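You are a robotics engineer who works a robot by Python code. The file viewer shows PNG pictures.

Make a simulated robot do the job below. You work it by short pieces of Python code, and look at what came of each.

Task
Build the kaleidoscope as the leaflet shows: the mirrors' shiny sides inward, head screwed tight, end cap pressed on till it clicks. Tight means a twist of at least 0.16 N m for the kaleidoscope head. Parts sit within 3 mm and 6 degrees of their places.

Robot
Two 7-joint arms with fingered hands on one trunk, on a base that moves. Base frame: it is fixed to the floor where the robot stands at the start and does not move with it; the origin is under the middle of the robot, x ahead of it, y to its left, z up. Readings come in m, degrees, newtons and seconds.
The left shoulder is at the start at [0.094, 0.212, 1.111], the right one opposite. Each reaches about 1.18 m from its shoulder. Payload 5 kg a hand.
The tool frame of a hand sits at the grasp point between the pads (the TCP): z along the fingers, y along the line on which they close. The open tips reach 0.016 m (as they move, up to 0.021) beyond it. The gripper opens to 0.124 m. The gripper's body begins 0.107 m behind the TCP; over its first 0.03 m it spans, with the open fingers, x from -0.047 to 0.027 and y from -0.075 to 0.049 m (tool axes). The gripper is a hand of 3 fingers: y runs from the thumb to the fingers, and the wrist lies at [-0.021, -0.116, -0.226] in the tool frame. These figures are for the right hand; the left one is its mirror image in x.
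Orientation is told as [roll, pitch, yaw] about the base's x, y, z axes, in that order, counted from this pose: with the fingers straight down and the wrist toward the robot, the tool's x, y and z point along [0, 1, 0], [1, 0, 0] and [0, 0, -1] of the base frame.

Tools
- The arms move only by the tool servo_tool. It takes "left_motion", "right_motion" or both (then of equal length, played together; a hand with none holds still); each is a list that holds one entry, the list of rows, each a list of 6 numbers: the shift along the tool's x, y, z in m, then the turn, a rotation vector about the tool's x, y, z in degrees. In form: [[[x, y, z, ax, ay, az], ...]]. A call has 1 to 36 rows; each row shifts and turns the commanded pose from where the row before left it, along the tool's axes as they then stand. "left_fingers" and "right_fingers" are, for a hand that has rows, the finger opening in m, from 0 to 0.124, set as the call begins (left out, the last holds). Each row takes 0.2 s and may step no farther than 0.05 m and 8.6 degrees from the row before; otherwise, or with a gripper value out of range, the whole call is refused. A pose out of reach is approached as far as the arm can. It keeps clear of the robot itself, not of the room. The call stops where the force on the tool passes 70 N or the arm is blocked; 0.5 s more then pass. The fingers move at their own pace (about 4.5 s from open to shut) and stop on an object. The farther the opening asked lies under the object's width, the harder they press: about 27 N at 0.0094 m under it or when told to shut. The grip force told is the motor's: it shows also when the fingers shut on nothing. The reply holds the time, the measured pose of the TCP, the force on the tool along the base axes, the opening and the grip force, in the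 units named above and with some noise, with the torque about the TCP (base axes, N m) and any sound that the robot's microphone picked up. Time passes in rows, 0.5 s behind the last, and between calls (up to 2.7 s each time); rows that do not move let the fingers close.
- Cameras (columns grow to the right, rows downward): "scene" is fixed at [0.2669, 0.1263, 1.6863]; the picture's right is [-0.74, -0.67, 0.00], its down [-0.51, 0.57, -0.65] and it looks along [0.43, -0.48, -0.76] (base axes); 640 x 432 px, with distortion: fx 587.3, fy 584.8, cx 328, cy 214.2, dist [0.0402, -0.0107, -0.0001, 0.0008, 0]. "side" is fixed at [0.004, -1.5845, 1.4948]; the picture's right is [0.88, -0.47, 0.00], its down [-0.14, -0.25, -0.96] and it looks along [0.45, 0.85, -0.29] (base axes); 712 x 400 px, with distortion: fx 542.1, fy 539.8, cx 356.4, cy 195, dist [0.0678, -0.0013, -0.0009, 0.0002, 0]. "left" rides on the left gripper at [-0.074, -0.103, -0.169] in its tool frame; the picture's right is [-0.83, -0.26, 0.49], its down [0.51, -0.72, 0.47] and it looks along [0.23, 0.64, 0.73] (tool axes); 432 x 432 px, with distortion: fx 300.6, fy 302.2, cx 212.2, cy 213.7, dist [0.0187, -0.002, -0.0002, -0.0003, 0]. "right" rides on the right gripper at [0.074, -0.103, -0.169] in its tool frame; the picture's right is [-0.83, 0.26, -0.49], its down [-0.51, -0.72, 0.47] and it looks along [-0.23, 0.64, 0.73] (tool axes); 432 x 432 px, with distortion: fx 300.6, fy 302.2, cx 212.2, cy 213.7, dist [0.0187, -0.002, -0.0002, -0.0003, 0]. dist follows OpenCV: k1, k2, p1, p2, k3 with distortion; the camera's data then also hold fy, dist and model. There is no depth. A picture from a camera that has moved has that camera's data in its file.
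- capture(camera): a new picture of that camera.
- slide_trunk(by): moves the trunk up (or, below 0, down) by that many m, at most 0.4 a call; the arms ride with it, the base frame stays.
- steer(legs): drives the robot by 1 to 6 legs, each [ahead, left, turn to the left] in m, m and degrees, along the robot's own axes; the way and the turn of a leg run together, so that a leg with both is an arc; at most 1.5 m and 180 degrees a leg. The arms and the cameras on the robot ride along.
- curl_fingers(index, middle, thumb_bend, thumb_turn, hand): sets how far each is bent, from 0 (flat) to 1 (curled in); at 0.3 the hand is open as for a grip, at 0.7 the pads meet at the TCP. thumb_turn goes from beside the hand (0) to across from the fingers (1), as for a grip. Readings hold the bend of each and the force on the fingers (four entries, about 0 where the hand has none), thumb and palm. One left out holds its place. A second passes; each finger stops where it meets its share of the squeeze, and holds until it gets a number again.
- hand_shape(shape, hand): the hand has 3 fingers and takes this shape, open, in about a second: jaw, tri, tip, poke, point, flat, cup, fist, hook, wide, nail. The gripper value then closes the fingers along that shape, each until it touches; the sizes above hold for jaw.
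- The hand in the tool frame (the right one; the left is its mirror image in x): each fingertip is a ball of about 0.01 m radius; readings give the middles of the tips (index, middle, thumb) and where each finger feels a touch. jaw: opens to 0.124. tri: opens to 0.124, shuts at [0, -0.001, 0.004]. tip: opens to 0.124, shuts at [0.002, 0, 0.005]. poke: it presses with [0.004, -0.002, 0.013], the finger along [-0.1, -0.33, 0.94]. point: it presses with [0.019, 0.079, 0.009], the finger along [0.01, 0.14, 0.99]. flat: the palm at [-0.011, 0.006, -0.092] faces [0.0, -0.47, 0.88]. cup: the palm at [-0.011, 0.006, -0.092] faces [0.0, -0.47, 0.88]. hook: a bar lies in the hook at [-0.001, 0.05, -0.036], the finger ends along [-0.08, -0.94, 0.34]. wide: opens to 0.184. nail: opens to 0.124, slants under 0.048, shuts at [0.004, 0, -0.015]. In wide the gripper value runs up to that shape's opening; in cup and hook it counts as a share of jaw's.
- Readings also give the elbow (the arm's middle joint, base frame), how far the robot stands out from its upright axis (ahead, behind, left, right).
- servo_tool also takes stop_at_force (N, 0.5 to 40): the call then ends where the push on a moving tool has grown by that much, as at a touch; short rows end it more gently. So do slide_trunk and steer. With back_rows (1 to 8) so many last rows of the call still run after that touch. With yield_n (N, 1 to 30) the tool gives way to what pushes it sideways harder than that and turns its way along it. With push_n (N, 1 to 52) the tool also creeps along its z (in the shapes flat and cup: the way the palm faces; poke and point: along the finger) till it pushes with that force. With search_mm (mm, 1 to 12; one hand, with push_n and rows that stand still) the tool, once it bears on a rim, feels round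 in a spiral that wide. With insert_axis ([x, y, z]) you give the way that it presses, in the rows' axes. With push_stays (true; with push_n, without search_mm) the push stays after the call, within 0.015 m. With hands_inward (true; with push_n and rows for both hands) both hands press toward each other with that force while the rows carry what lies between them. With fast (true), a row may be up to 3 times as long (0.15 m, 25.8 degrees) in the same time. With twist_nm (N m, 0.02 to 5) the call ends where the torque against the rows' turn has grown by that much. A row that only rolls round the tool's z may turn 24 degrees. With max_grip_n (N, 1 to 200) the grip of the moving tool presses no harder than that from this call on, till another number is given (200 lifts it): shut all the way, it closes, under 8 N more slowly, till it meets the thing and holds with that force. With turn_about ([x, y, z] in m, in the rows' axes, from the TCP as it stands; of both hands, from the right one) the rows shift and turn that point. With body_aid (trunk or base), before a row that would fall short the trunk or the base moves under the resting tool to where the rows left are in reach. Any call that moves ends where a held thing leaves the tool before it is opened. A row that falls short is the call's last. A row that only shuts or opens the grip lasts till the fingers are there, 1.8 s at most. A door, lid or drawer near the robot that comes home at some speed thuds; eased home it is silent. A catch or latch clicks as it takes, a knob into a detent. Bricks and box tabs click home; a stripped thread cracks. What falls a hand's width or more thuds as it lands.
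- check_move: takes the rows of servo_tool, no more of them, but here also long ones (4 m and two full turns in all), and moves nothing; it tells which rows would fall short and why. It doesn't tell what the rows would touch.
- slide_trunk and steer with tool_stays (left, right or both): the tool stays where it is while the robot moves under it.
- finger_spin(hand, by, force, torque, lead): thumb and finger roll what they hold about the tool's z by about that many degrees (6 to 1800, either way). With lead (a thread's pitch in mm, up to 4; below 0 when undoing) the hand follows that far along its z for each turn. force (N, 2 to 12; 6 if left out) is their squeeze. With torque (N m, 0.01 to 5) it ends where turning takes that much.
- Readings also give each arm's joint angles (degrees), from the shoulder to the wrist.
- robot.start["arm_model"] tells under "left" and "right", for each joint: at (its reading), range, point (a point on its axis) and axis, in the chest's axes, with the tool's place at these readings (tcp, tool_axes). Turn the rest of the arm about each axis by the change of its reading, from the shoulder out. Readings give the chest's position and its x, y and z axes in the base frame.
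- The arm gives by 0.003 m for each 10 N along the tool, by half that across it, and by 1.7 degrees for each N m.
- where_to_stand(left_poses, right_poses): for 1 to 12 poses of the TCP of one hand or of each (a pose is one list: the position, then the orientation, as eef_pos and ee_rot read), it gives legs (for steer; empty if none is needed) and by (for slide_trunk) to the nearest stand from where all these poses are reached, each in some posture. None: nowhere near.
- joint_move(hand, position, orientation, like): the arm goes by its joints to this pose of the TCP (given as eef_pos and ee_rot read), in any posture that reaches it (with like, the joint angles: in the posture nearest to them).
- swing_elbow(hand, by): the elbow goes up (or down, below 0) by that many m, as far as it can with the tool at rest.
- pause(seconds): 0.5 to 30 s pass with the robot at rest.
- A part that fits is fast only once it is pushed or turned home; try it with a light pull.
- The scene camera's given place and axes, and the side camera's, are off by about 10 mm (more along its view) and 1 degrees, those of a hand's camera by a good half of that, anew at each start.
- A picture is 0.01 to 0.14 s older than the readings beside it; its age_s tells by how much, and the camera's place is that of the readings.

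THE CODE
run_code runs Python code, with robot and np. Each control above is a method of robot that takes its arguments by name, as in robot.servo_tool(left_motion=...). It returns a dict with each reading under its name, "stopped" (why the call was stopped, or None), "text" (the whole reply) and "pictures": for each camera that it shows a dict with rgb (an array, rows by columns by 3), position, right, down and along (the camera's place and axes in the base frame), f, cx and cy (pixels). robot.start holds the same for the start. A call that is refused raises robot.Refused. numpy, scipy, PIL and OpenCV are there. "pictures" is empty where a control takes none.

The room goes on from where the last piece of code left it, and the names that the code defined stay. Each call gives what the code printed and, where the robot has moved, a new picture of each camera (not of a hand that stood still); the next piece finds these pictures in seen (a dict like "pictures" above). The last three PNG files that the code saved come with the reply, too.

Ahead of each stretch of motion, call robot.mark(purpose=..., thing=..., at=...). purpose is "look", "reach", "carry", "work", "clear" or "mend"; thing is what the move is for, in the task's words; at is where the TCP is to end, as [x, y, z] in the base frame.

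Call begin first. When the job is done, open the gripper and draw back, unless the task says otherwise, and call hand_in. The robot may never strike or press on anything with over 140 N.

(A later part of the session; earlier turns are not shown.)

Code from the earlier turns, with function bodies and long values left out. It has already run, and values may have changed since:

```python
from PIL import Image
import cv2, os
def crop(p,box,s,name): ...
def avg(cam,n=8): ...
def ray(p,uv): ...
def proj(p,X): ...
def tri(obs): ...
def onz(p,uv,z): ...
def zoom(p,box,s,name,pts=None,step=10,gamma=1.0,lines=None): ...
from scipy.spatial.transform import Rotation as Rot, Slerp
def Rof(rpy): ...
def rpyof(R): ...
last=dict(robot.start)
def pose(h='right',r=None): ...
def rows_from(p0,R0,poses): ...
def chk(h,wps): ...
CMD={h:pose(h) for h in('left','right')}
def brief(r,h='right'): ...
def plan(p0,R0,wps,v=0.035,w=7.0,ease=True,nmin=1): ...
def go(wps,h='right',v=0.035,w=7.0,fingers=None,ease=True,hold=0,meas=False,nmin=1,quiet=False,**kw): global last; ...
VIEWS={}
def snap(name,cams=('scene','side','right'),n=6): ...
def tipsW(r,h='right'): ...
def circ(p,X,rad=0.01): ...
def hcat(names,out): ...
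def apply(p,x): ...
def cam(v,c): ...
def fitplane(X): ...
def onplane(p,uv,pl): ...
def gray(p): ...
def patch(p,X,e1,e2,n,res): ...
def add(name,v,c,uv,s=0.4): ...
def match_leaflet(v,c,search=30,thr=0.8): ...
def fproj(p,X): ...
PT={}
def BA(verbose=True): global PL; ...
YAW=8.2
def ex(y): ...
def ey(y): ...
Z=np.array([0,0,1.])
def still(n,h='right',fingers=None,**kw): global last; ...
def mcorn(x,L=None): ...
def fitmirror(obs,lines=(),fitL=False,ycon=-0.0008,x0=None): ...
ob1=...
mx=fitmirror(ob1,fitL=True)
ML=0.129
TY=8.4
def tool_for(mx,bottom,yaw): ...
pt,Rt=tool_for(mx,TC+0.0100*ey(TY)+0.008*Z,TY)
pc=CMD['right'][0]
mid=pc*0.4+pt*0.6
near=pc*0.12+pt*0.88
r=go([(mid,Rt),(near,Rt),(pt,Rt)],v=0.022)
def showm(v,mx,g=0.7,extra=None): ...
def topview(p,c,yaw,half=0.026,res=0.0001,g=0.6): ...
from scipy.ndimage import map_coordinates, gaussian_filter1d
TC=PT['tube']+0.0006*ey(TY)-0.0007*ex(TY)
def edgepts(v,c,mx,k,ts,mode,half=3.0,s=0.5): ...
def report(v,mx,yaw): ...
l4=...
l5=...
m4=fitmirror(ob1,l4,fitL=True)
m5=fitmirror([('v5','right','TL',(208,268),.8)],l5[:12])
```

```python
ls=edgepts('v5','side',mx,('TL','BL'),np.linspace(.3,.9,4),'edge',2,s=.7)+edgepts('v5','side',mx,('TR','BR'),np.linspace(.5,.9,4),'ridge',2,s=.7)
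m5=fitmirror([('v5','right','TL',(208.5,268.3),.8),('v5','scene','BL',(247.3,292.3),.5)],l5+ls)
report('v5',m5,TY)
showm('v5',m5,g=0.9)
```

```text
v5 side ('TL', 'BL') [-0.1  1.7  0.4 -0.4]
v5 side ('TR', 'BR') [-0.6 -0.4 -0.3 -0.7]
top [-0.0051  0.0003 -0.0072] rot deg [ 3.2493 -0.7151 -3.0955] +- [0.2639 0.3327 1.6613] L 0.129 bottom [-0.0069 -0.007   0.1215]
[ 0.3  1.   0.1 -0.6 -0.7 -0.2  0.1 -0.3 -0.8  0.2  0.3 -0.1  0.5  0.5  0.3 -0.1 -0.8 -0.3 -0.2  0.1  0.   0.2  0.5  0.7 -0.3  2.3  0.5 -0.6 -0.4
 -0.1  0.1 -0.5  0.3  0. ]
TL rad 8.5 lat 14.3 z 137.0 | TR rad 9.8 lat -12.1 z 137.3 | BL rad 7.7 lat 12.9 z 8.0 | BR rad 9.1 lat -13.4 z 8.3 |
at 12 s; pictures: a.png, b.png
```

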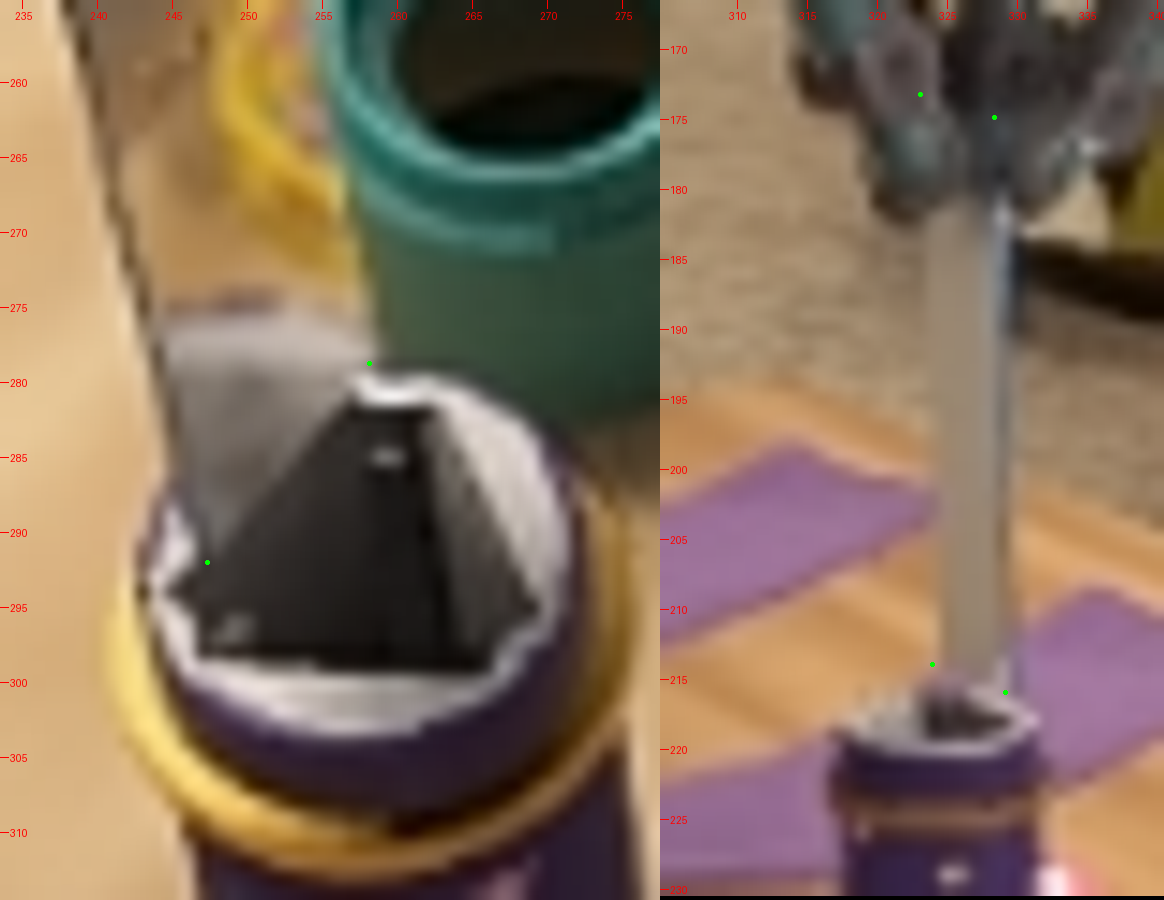

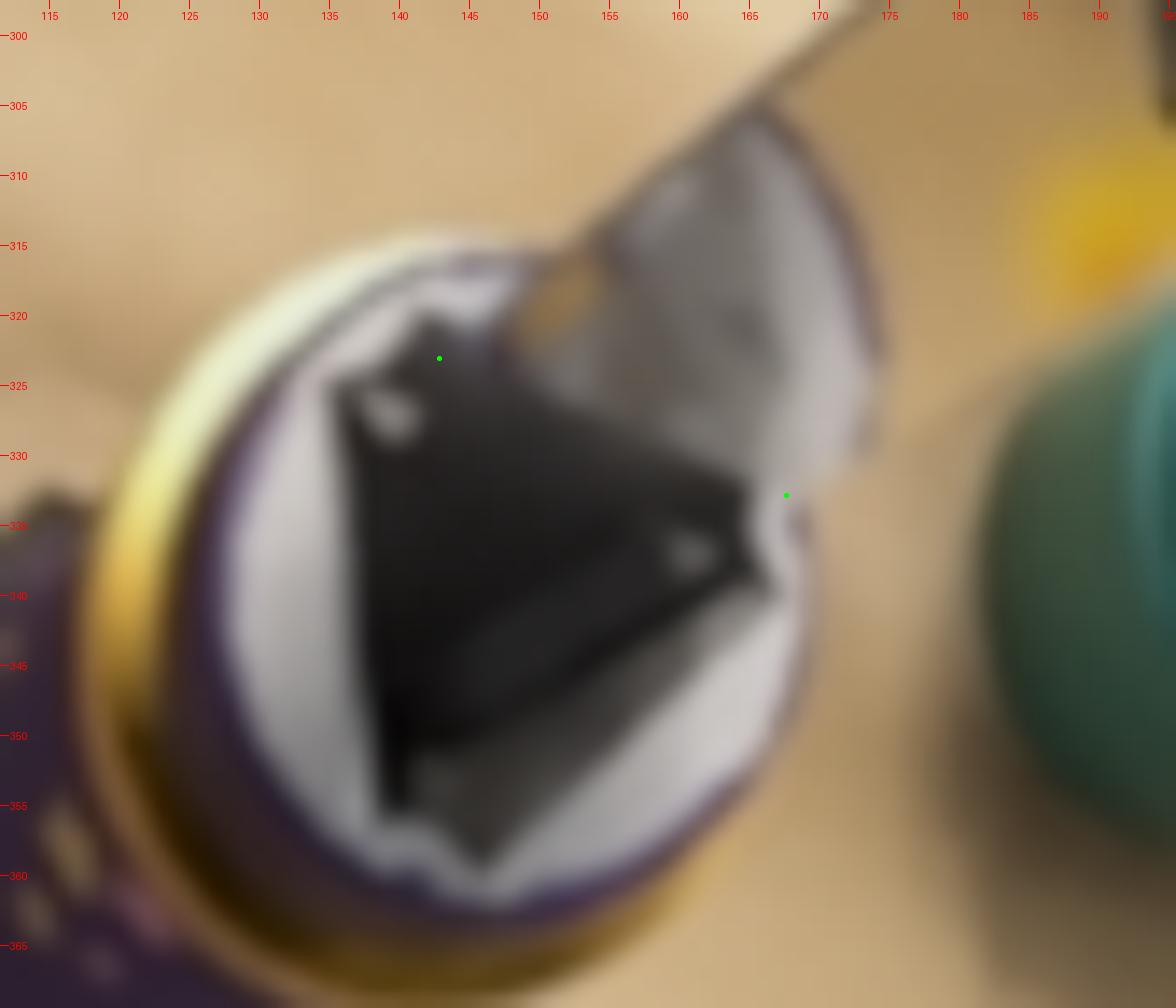

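```python
m5[5]=np.radians(-1.5)
def nudge(mx,d,rotW=(0,0,0),**kw):
    pc,Rc=CMD['right']; Rm=Rot.from_rotvec(mx[3:6]).as_matrix(); b=mx[:3]+Rm@[0,0,ML]
    R2=Rot.from_rotvec(rotW,degrees=True).as_matrix()@Rc
    return (pc+Rc@b+np.array(d)-R2@b,R2)
a=nudge(m5,0.0021*ey(TY)-0.005*Z,(0,0,-1.2)); b=(a[0]-0.005*Z,a[1])
r=go([a,b],v=0.003,stop_at_force=2.5,hold=2)
V=snap('v6'); report('v6',m5,TY); showm('v6',m5,g=0.8)
```

```text
t 13.8 stopped None | pos [0.6743, -0.143, 1.0743] rot [0.3, -2.8, 7.3] F [0.3, -0.4, 0.0] T [0.02, 0.02, 0.02] gap 0.0002 grip 7.6
   left_mean force : [-0.63, 0.17, 0.21]
   right_mean force : [0.21, -0.26, -0.3]
   right_touch : [[0.0079, 0.0001, 0.0056], [-0.0161, 0.0005, 0.0033], [-0.0003, -0.0014, 0.0045]]
   right joints allow a turn about the tool's z of : [80.0, -170.0]
TL rad 11.9 lat 14.6 z 125.1 | TR rad 12.0 lat -11.8 z 125.4 | BL rad 10.8 lat 13.5 z -3.8 | BR rad 11.0 lat -12.9 z -3.6 |
at 14 s; pictures: scene, right, side, a.png, b.png
```

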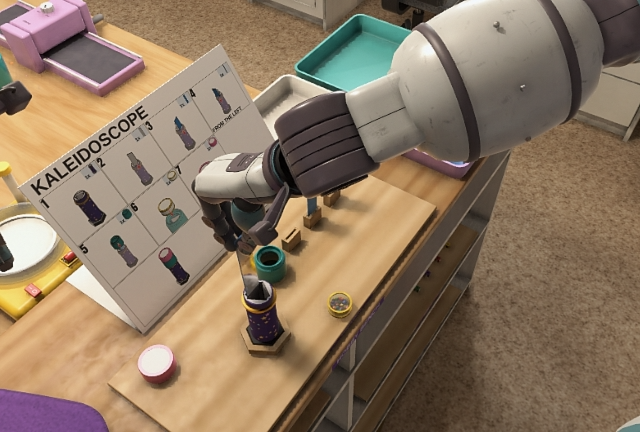

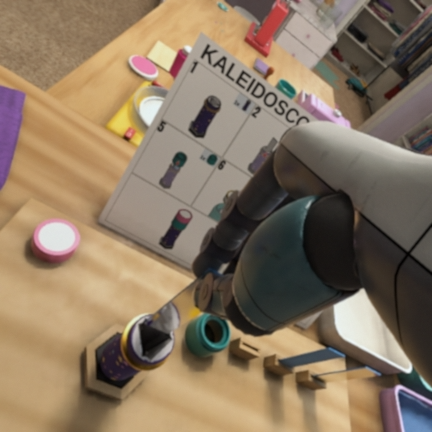

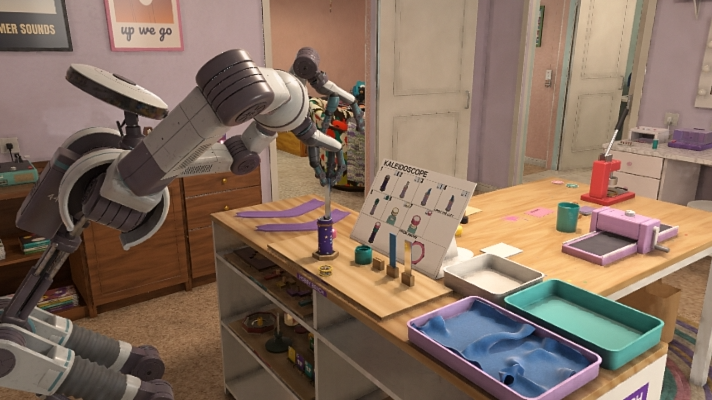

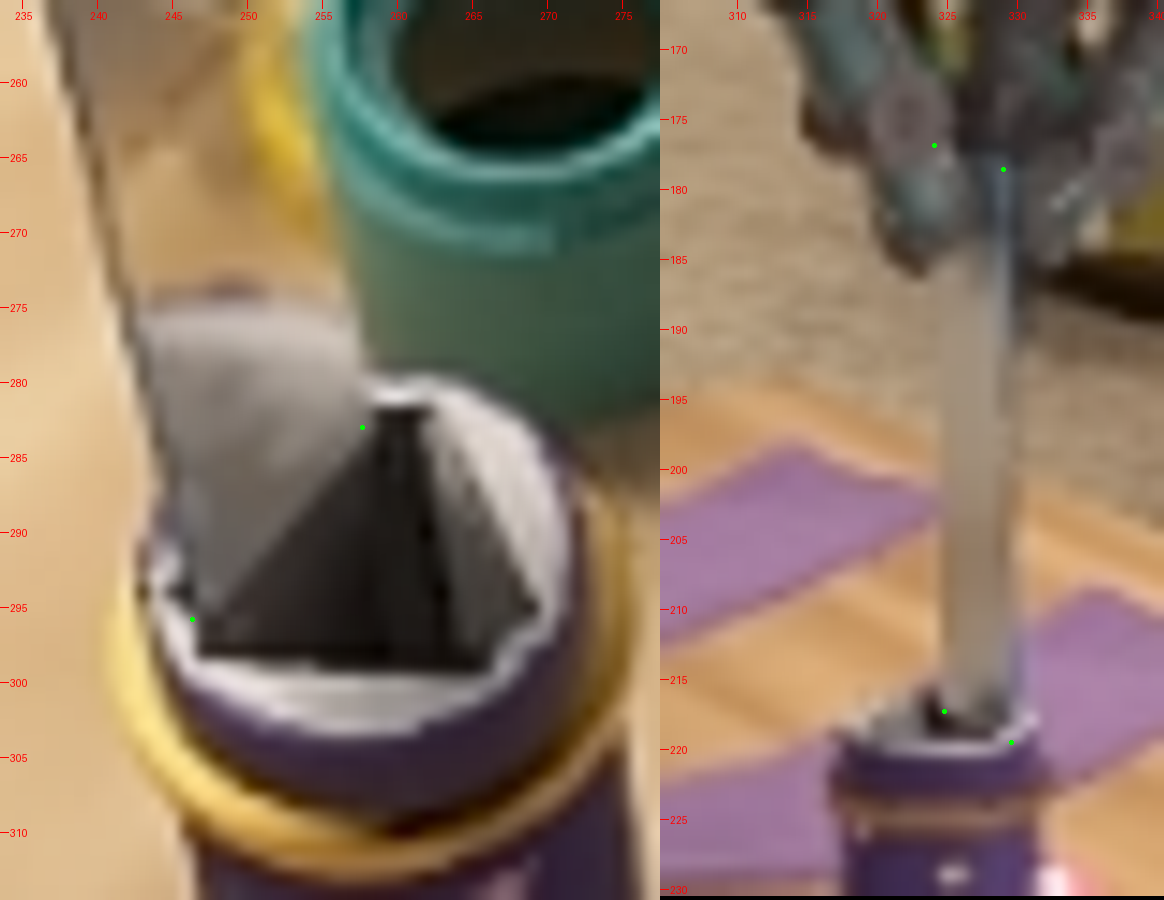

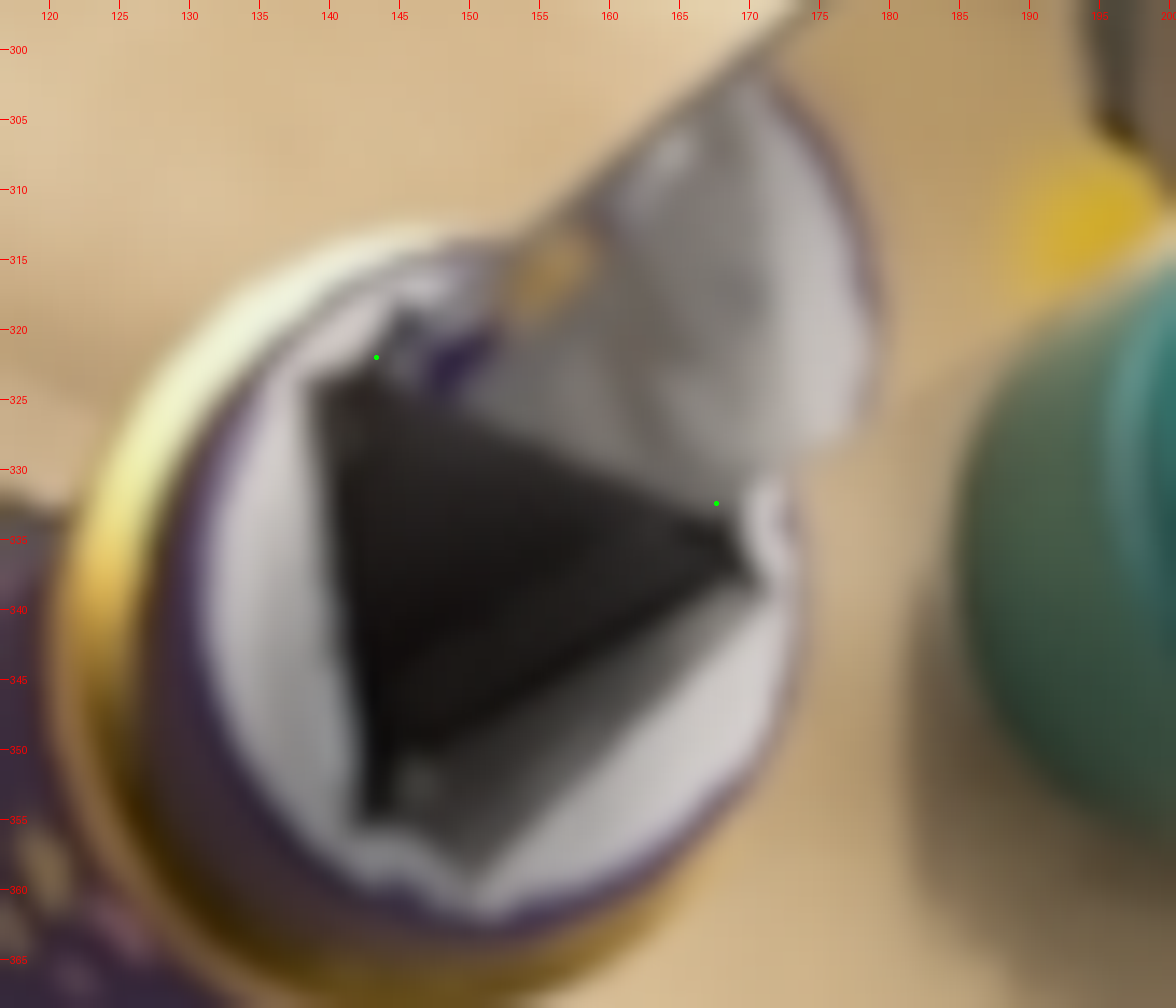

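```python
pc,Rc=CMD['right']
r=go([(pc-0.025*Z-0.0004*ey(TY)-0.0003*ex(TY),Rc)],v=0.004,stop_at_force=2.5,ease=False,hold=2)
print(r['right_fingertips'],r['right_finger forces'])
V=snap('v7'); report('v7',m5,TY); showm('v7',m5,g=0.6)
```

```text
t 15.8 stopped None | pos [0.6733, -0.1433, 1.0488] rot [0.3, -2.8, 7.3] F [-0.5, -0.7, -0.2] T [0.04, 0.01, -0.04] gap 0.0002 grip 7.9
   left_mean force : [-0.02, 0.08, 0.16]
   right_mean force : [-0.23, 0.12, 0.65]
   right_touch : [[0.0082, -0.0001, 0.0049], [-0.0157, 0.0013, 0.0028], [0.0, -0.0019, 0.0041]]
   right joints allow a turn about the tool's z of : [80.0, -180.0]
[[0.0076, 0.0081, 0.005], [-0.0157, 0.0089, 0.0039], [-0.0003, -0.01, 0.0029]] [4.7, 2.4, 0.0, 0.0, 7.0, 0.1]
TL rad 10.8 lat 14.4 z 99.6 | TR rad 11.0 lat -12.0 z 99.9 | BL rad 9.8 lat 13.4 z -29.3 | BR rad 10.0 lat -13.0 z -29.1 |
at 16 s; pictures: scene, right, side, a.png, b.png
```

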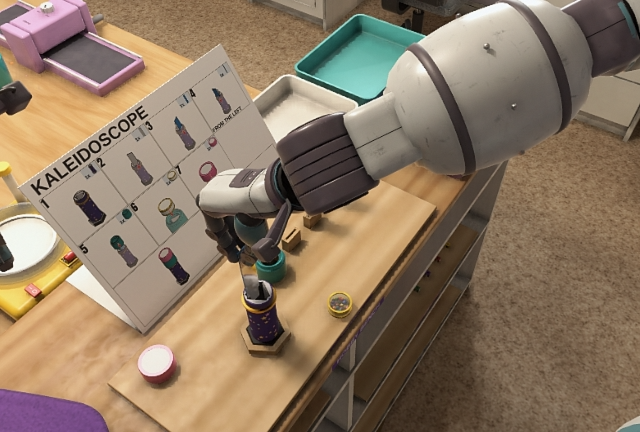

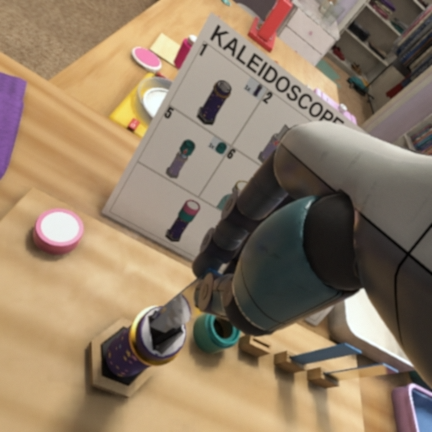

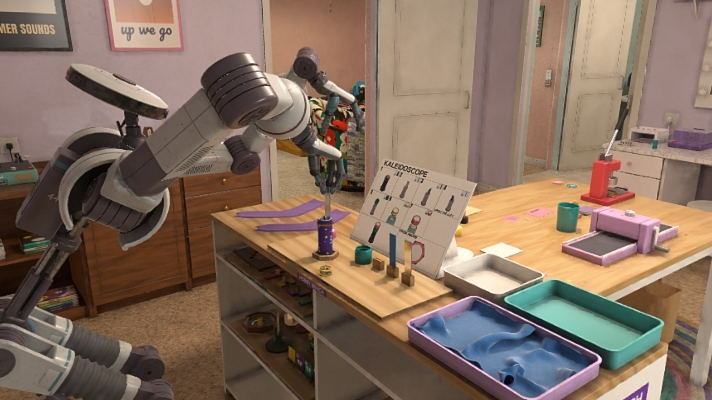

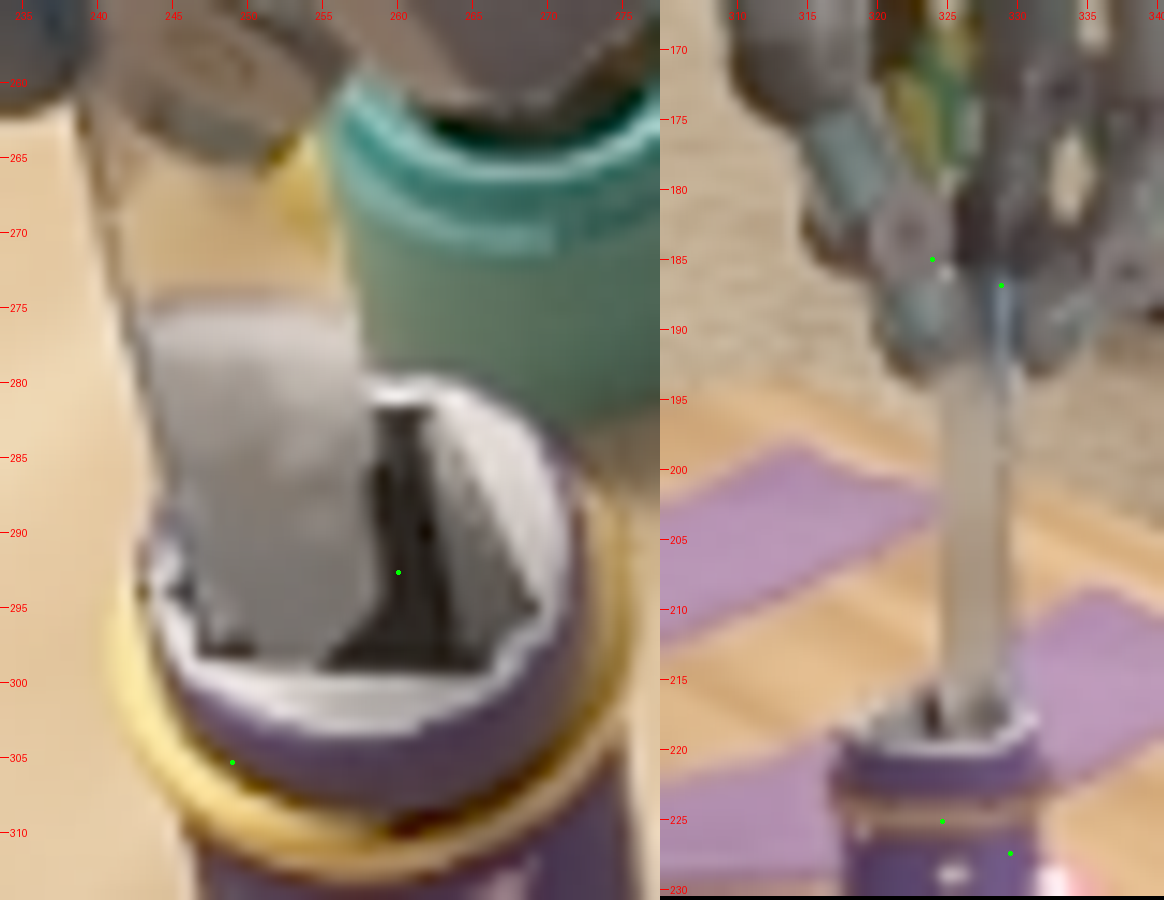

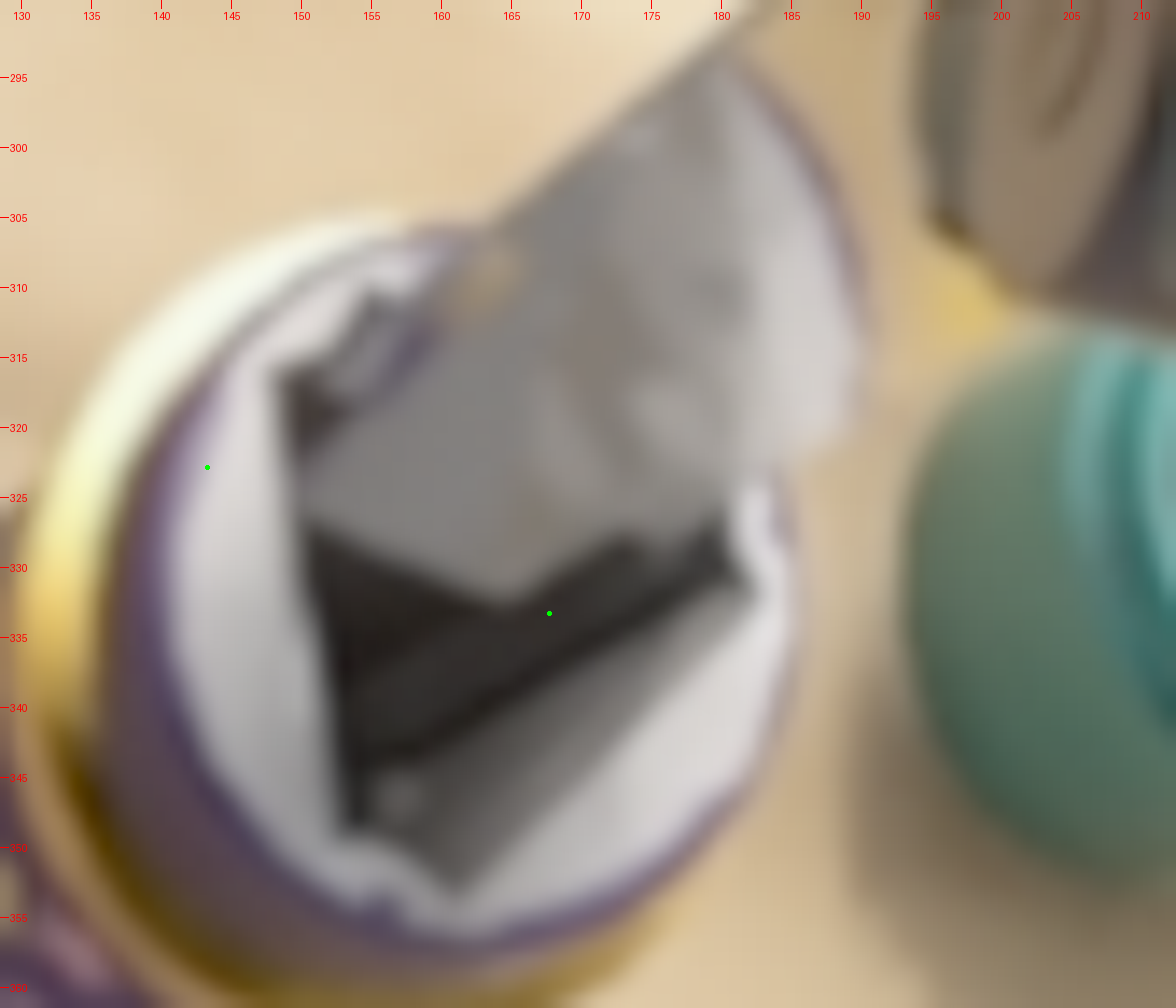

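```python
pc,Rc=CMD['right']
tg=pc-0.0007*ey(TY)-0.0009*ex(TY); tg[2]=0.9745
r=go([(tg,Rc)],v=0.005,stop_at_force=3,ease=False,hold=2)
print(r['right_fingertips'],r['right_finger forces'])
V=snap('v8'); report('v8',m5,TY); showm('v8',m5,g=0.7)
```

```text
t 19.4 stopped None | pos [0.6738, -0.1438, 0.9743] rot [0.3, -2.8, 7.3] F [0.4, 0.1, 0.2] T [-0.02, 0.04, 0.01] gap 0.0002 grip 8.2
   left_mean force : [-0.17, -0.04, 0.0]
   right_mean force : [-0.43, 0.33, -0.04]
   right_touch : [[0.008, -0.0004, 0.0039], [-0.0163, 0.0013, 0.0027], [0.0, -0.0019, 0.0043]]
   right joints allow a turn about the tool's z of : [90.0, -190.0]
[[0.0076, 0.0081, 0.005], [-0.0157, 0.0089, 0.0039], [-0.0003, -0.01, 0.0029]] [4.8, 2.0, 0.0, 0.0, 7.2, 0.0]
TL rad 11.2 lat 13.8 z 25.1 | TR rad 11.4 lat -12.6 z 25.4 | BL rad 10.2 lat 12.8 z -103.8 | BR rad 10.4 lat -13.6 z -103.6 |
at 19 s; pictures: scene, right, side, a.png, b.png
```

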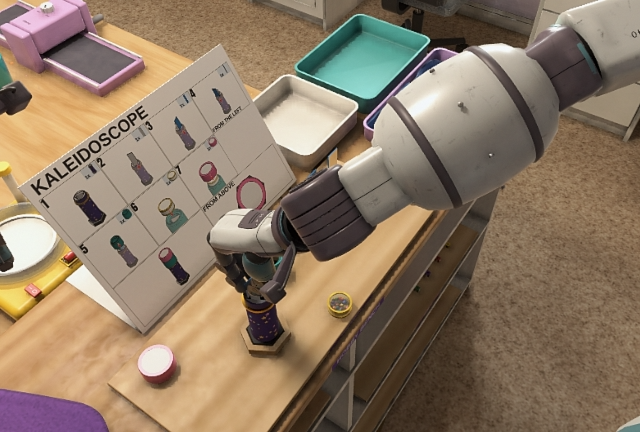

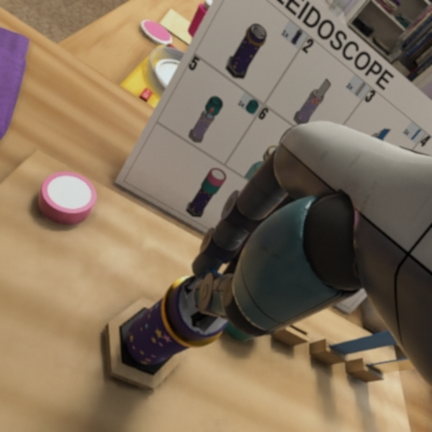

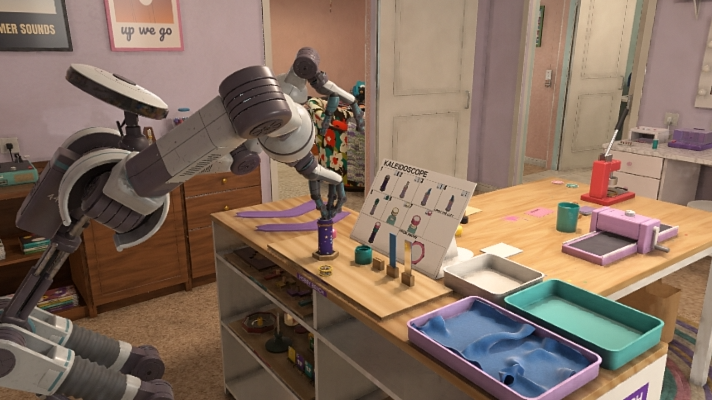

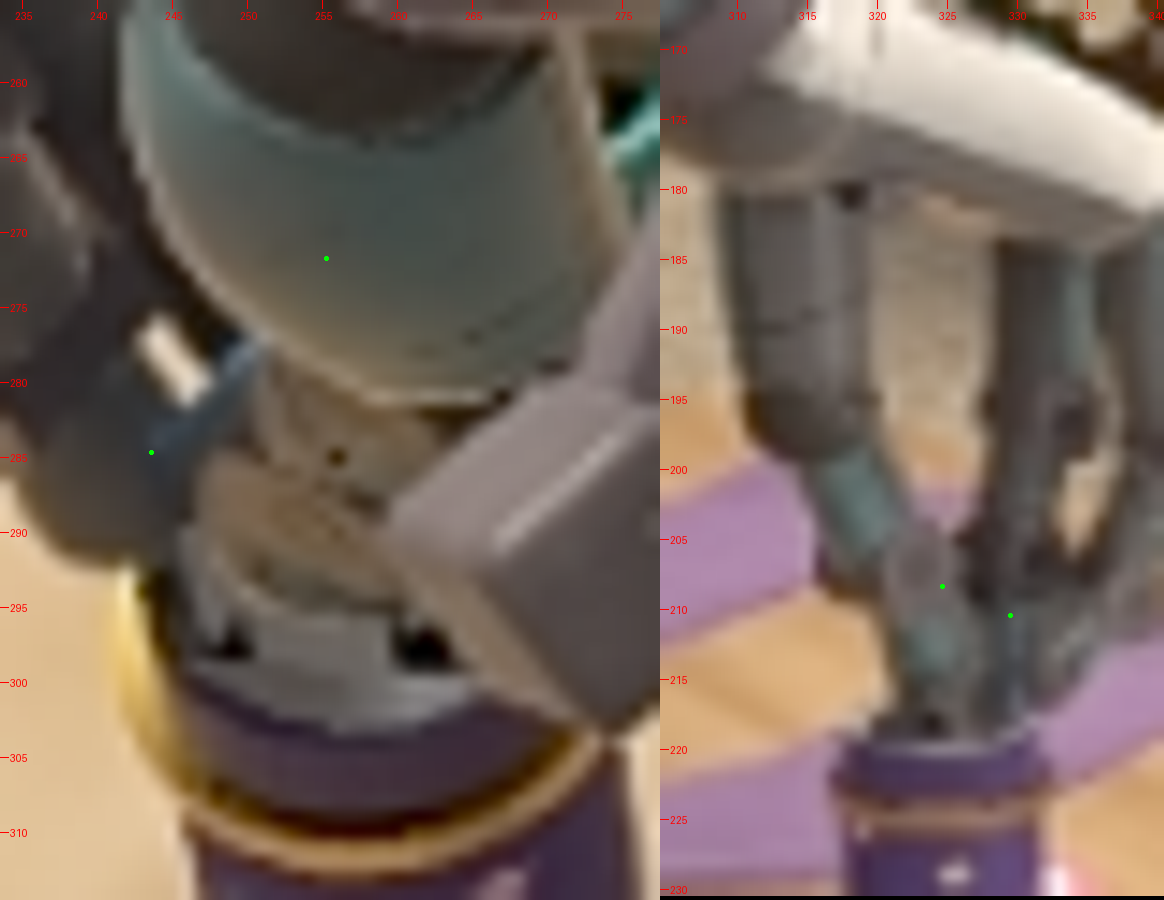

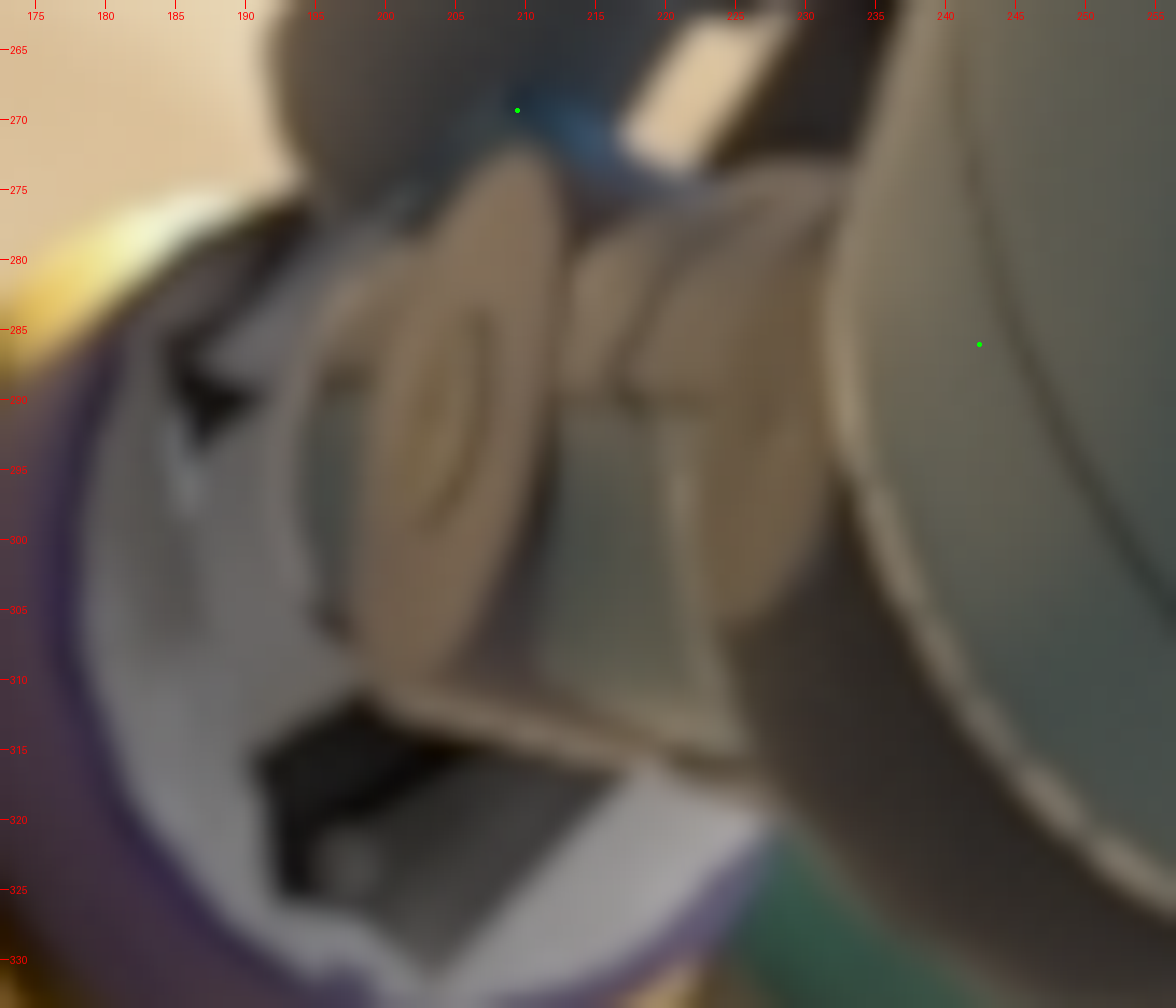

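```python
robot.mark(purpose='clear',thing='first mirror',at=[0.674,-0.146,1.0])
r=still(2,fingers=0.024)
V=snap('v9',n=3)
g2=(PT['m2L']+PT['m2R'])/2+0.004*ex(YAW)+0.0008*ey(YAW); g2[2]=0.9575
robot.mark(purpose='reach',thing='second mirror',at=g2.tolist())
pc,Rc=CMD['right']
r=go([(pc+[0,-0.003,0.03],Rc),((pc+g2)/2*[1,1,0]+[0,0,1.018],[0,-1,YAW]),(g2+[-0.001,0.008,0.032],[0,0,YAW]),(g2,[0,0,YAW])],v=0.025)
V=snap('v10')
zoom(V['scene'],(230,255,290,320),14,'a.png',step=5,gamma=.8,pts=proj(cam('v10','scene'),[TC+0.0105*ey(TY)+s*0.0132*ex(TY)+z*Z for s in(-1,1) for z in(0,.01,.02)]))
T=tipsW(V['r'])
p=cam('v10','right');zoom(p,(120,220,280,360),7,'b.png',lines=[circ(p,x) for x in T],gamma=0.7,pts=proj(p,[PT['m2L'],PT['m2R']]))
p,R=pose()
for n in('m2L','m2R'): print(n,R.T@(PT[n]-p))
```

```text
t 21.2 stopped None | pos [0.6741, -0.1439, 0.9744] rot [0.3, -2.7, 7.3] F [1.4, -0.9, 1.0] T [-0.02, 0.01, -0.03] gap 0.0237 grip 0.1
   left_mean force : [0.12, -0.01, 0.07]
   right_mean force : [-0.19, -0.12, 0.23]
   right_touch : [None, None, [0.0049, -0.0278, 0.0157]]
   right joints allow a turn about the tool's z of : [90.0, -190.0]
[[0.0081, 0.0222, 0.0049], [-0.0164, 0.0219, 0.0046], [0.0003, -0.0236, 0.0026]] [0.1, 0.1, 0.1, 0.1, 0.4, 0.0]
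t 24.7 stopped None | pos [0.7683, -0.3697, 0.9572] rot [-0.1, 0.1, 8.2] F [0.6, -0.2, -0.2] T [-0.01, -0.03, 0.0] gap 0.024 grip 0.0
   right joints allow a turn about the tool's z of : [150.0, -190.0]
m2L [ 0.0099  0.0004 -0.0025]
m2R [-0.0163  0.0003 -0.0025]
at 25 s; pictures: scene, right, side, a.png, b.png
```

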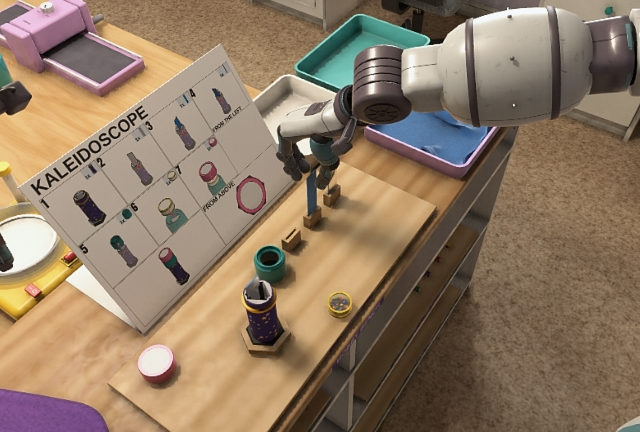

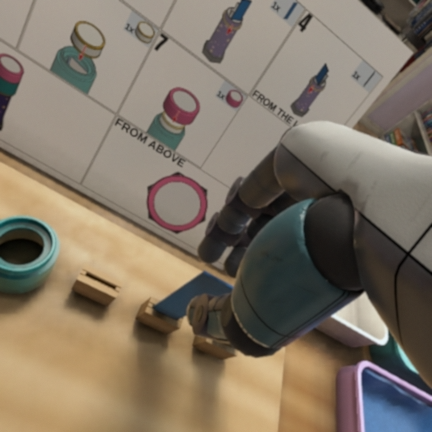

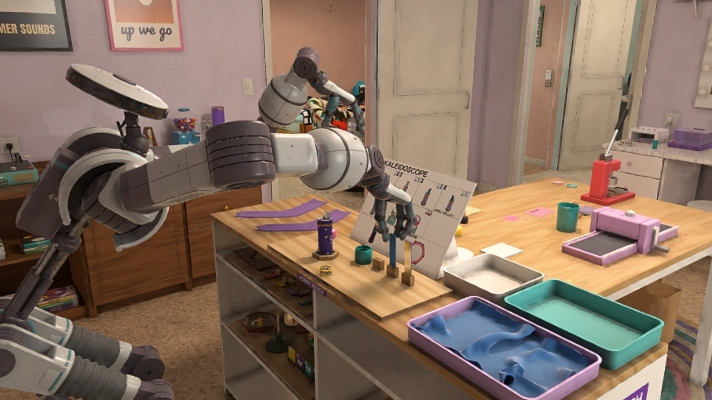

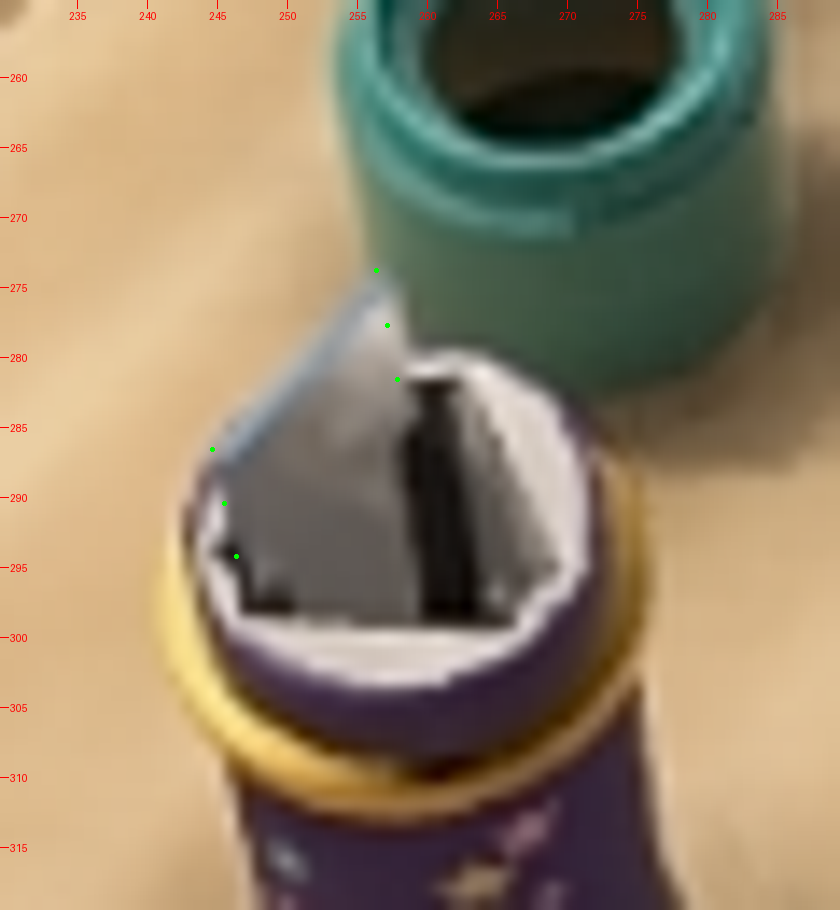

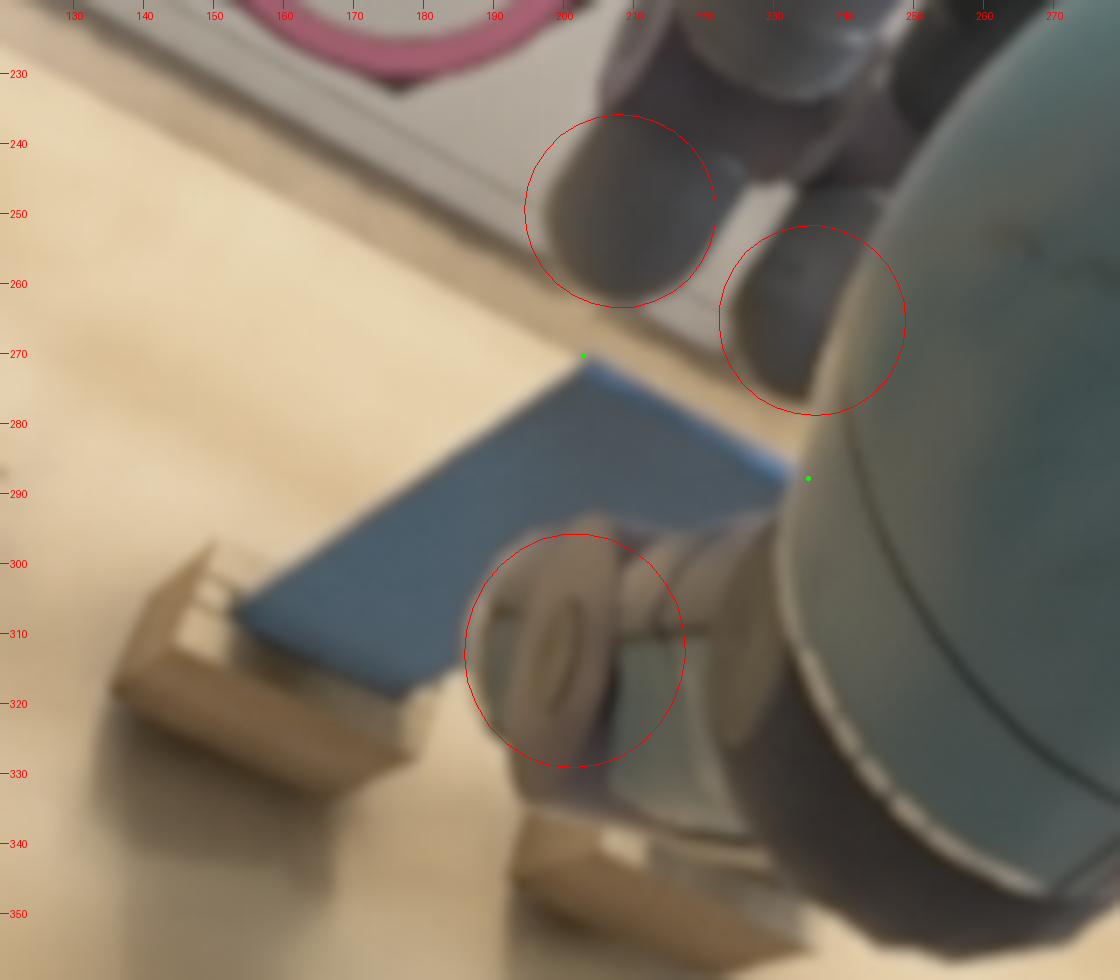

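```python
r=still(3,fingers=0.0,max_grip_n=8)
Y2=TY+60; S2=TY+240
robot.mark(purpose='carry',thing='second mirror',at=(TC+0.0105*ey(S2)+0.035*Z).tolist())
r=go([(g2+[0,0,0.07],[0,0,YAW])],v=0.014)
print(r['right_fingertips'],r['right_finger forces'])
V=snap('v11')
def showheld(v,mx):
    p0,R=pose('right',VIEWS[v]['r']); C=mcorn(mx); M=np.array([C[k] for k in('TL','TR','BR','BL')])@R.T+p0
    def bx(p,w,h):
        u,vv=proj(p,M.mean(0))[0]; return (int(u-w),int(vv-h),int(u+w),int(vv+h))
    p=cam(v,'scene');zoom(p,bx(p,25,42),12,'c1.png',pts=proj(p,M),step=5,gamma=.8)
    p=cam(v,'side');zoom(p,bx(p,18,31),16,'c2.png',pts=proj(p,M),step=5,gamma=.8)
    hcat(['c1.png','c2.png'],'a.png')
    p=cam(v,'right');zoom(p,(125,255,225,345),11,'b.png',pts=proj(p,M),step=5,gamma=.8)
n0=np.r_[-0.0035,0,-0.0028,np.radians(3),0,0,ML]
showheld('v11',n0)
```

```text
t 26.6 stopped None | pos [0.7684, -0.3697, 0.9571] rot [-0.1, 0.0, 8.2] F [-0.5, -0.2, -0.1] T [0.03, -0.01, -0.01] gap 0.0 grip 7.7
   left_mean force : [-0.22, 0.15, -0.12]
   right_mean force : [-0.04, -0.03, 0.08]
   right_touch : [[0.0071, -0.0012, 0.0052], [-0.0147, -0.0013, 0.0062], [-0.0003, -0.0028, 0.0029]]
   right joints allow a turn about the tool's z of : [150.0, -190.0]
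[[0.009, 0.0064, 0.0047], [-0.0154, 0.0065, 0.0052], [-0.0005, -0.0127, 0.0027]] [5.2, 2.0, 0.0, 0.0, 7.1, 0.0]
t 28.7 stopped None | pos [0.7695, -0.3683, 1.0263] rot [-0.1, 0.1, 8.2] F [-1.1, -0.9, -0.1] T [-0.01, 0.02, -0.01] gap 0.0 grip 3.0
   right joints allow a turn about the tool's z of : [150.0, -170.0]
[[0.0087, 0.0053, 0.005], [-0.0151, 0.0044, 0.0036], [-0.0013, -0.0102, 0.0014]] [0.0, 0.0, 0.0, 0.1, 0.0, 0.1]
at 29 s; pictures: scene, right, side, a.png, b.png
```

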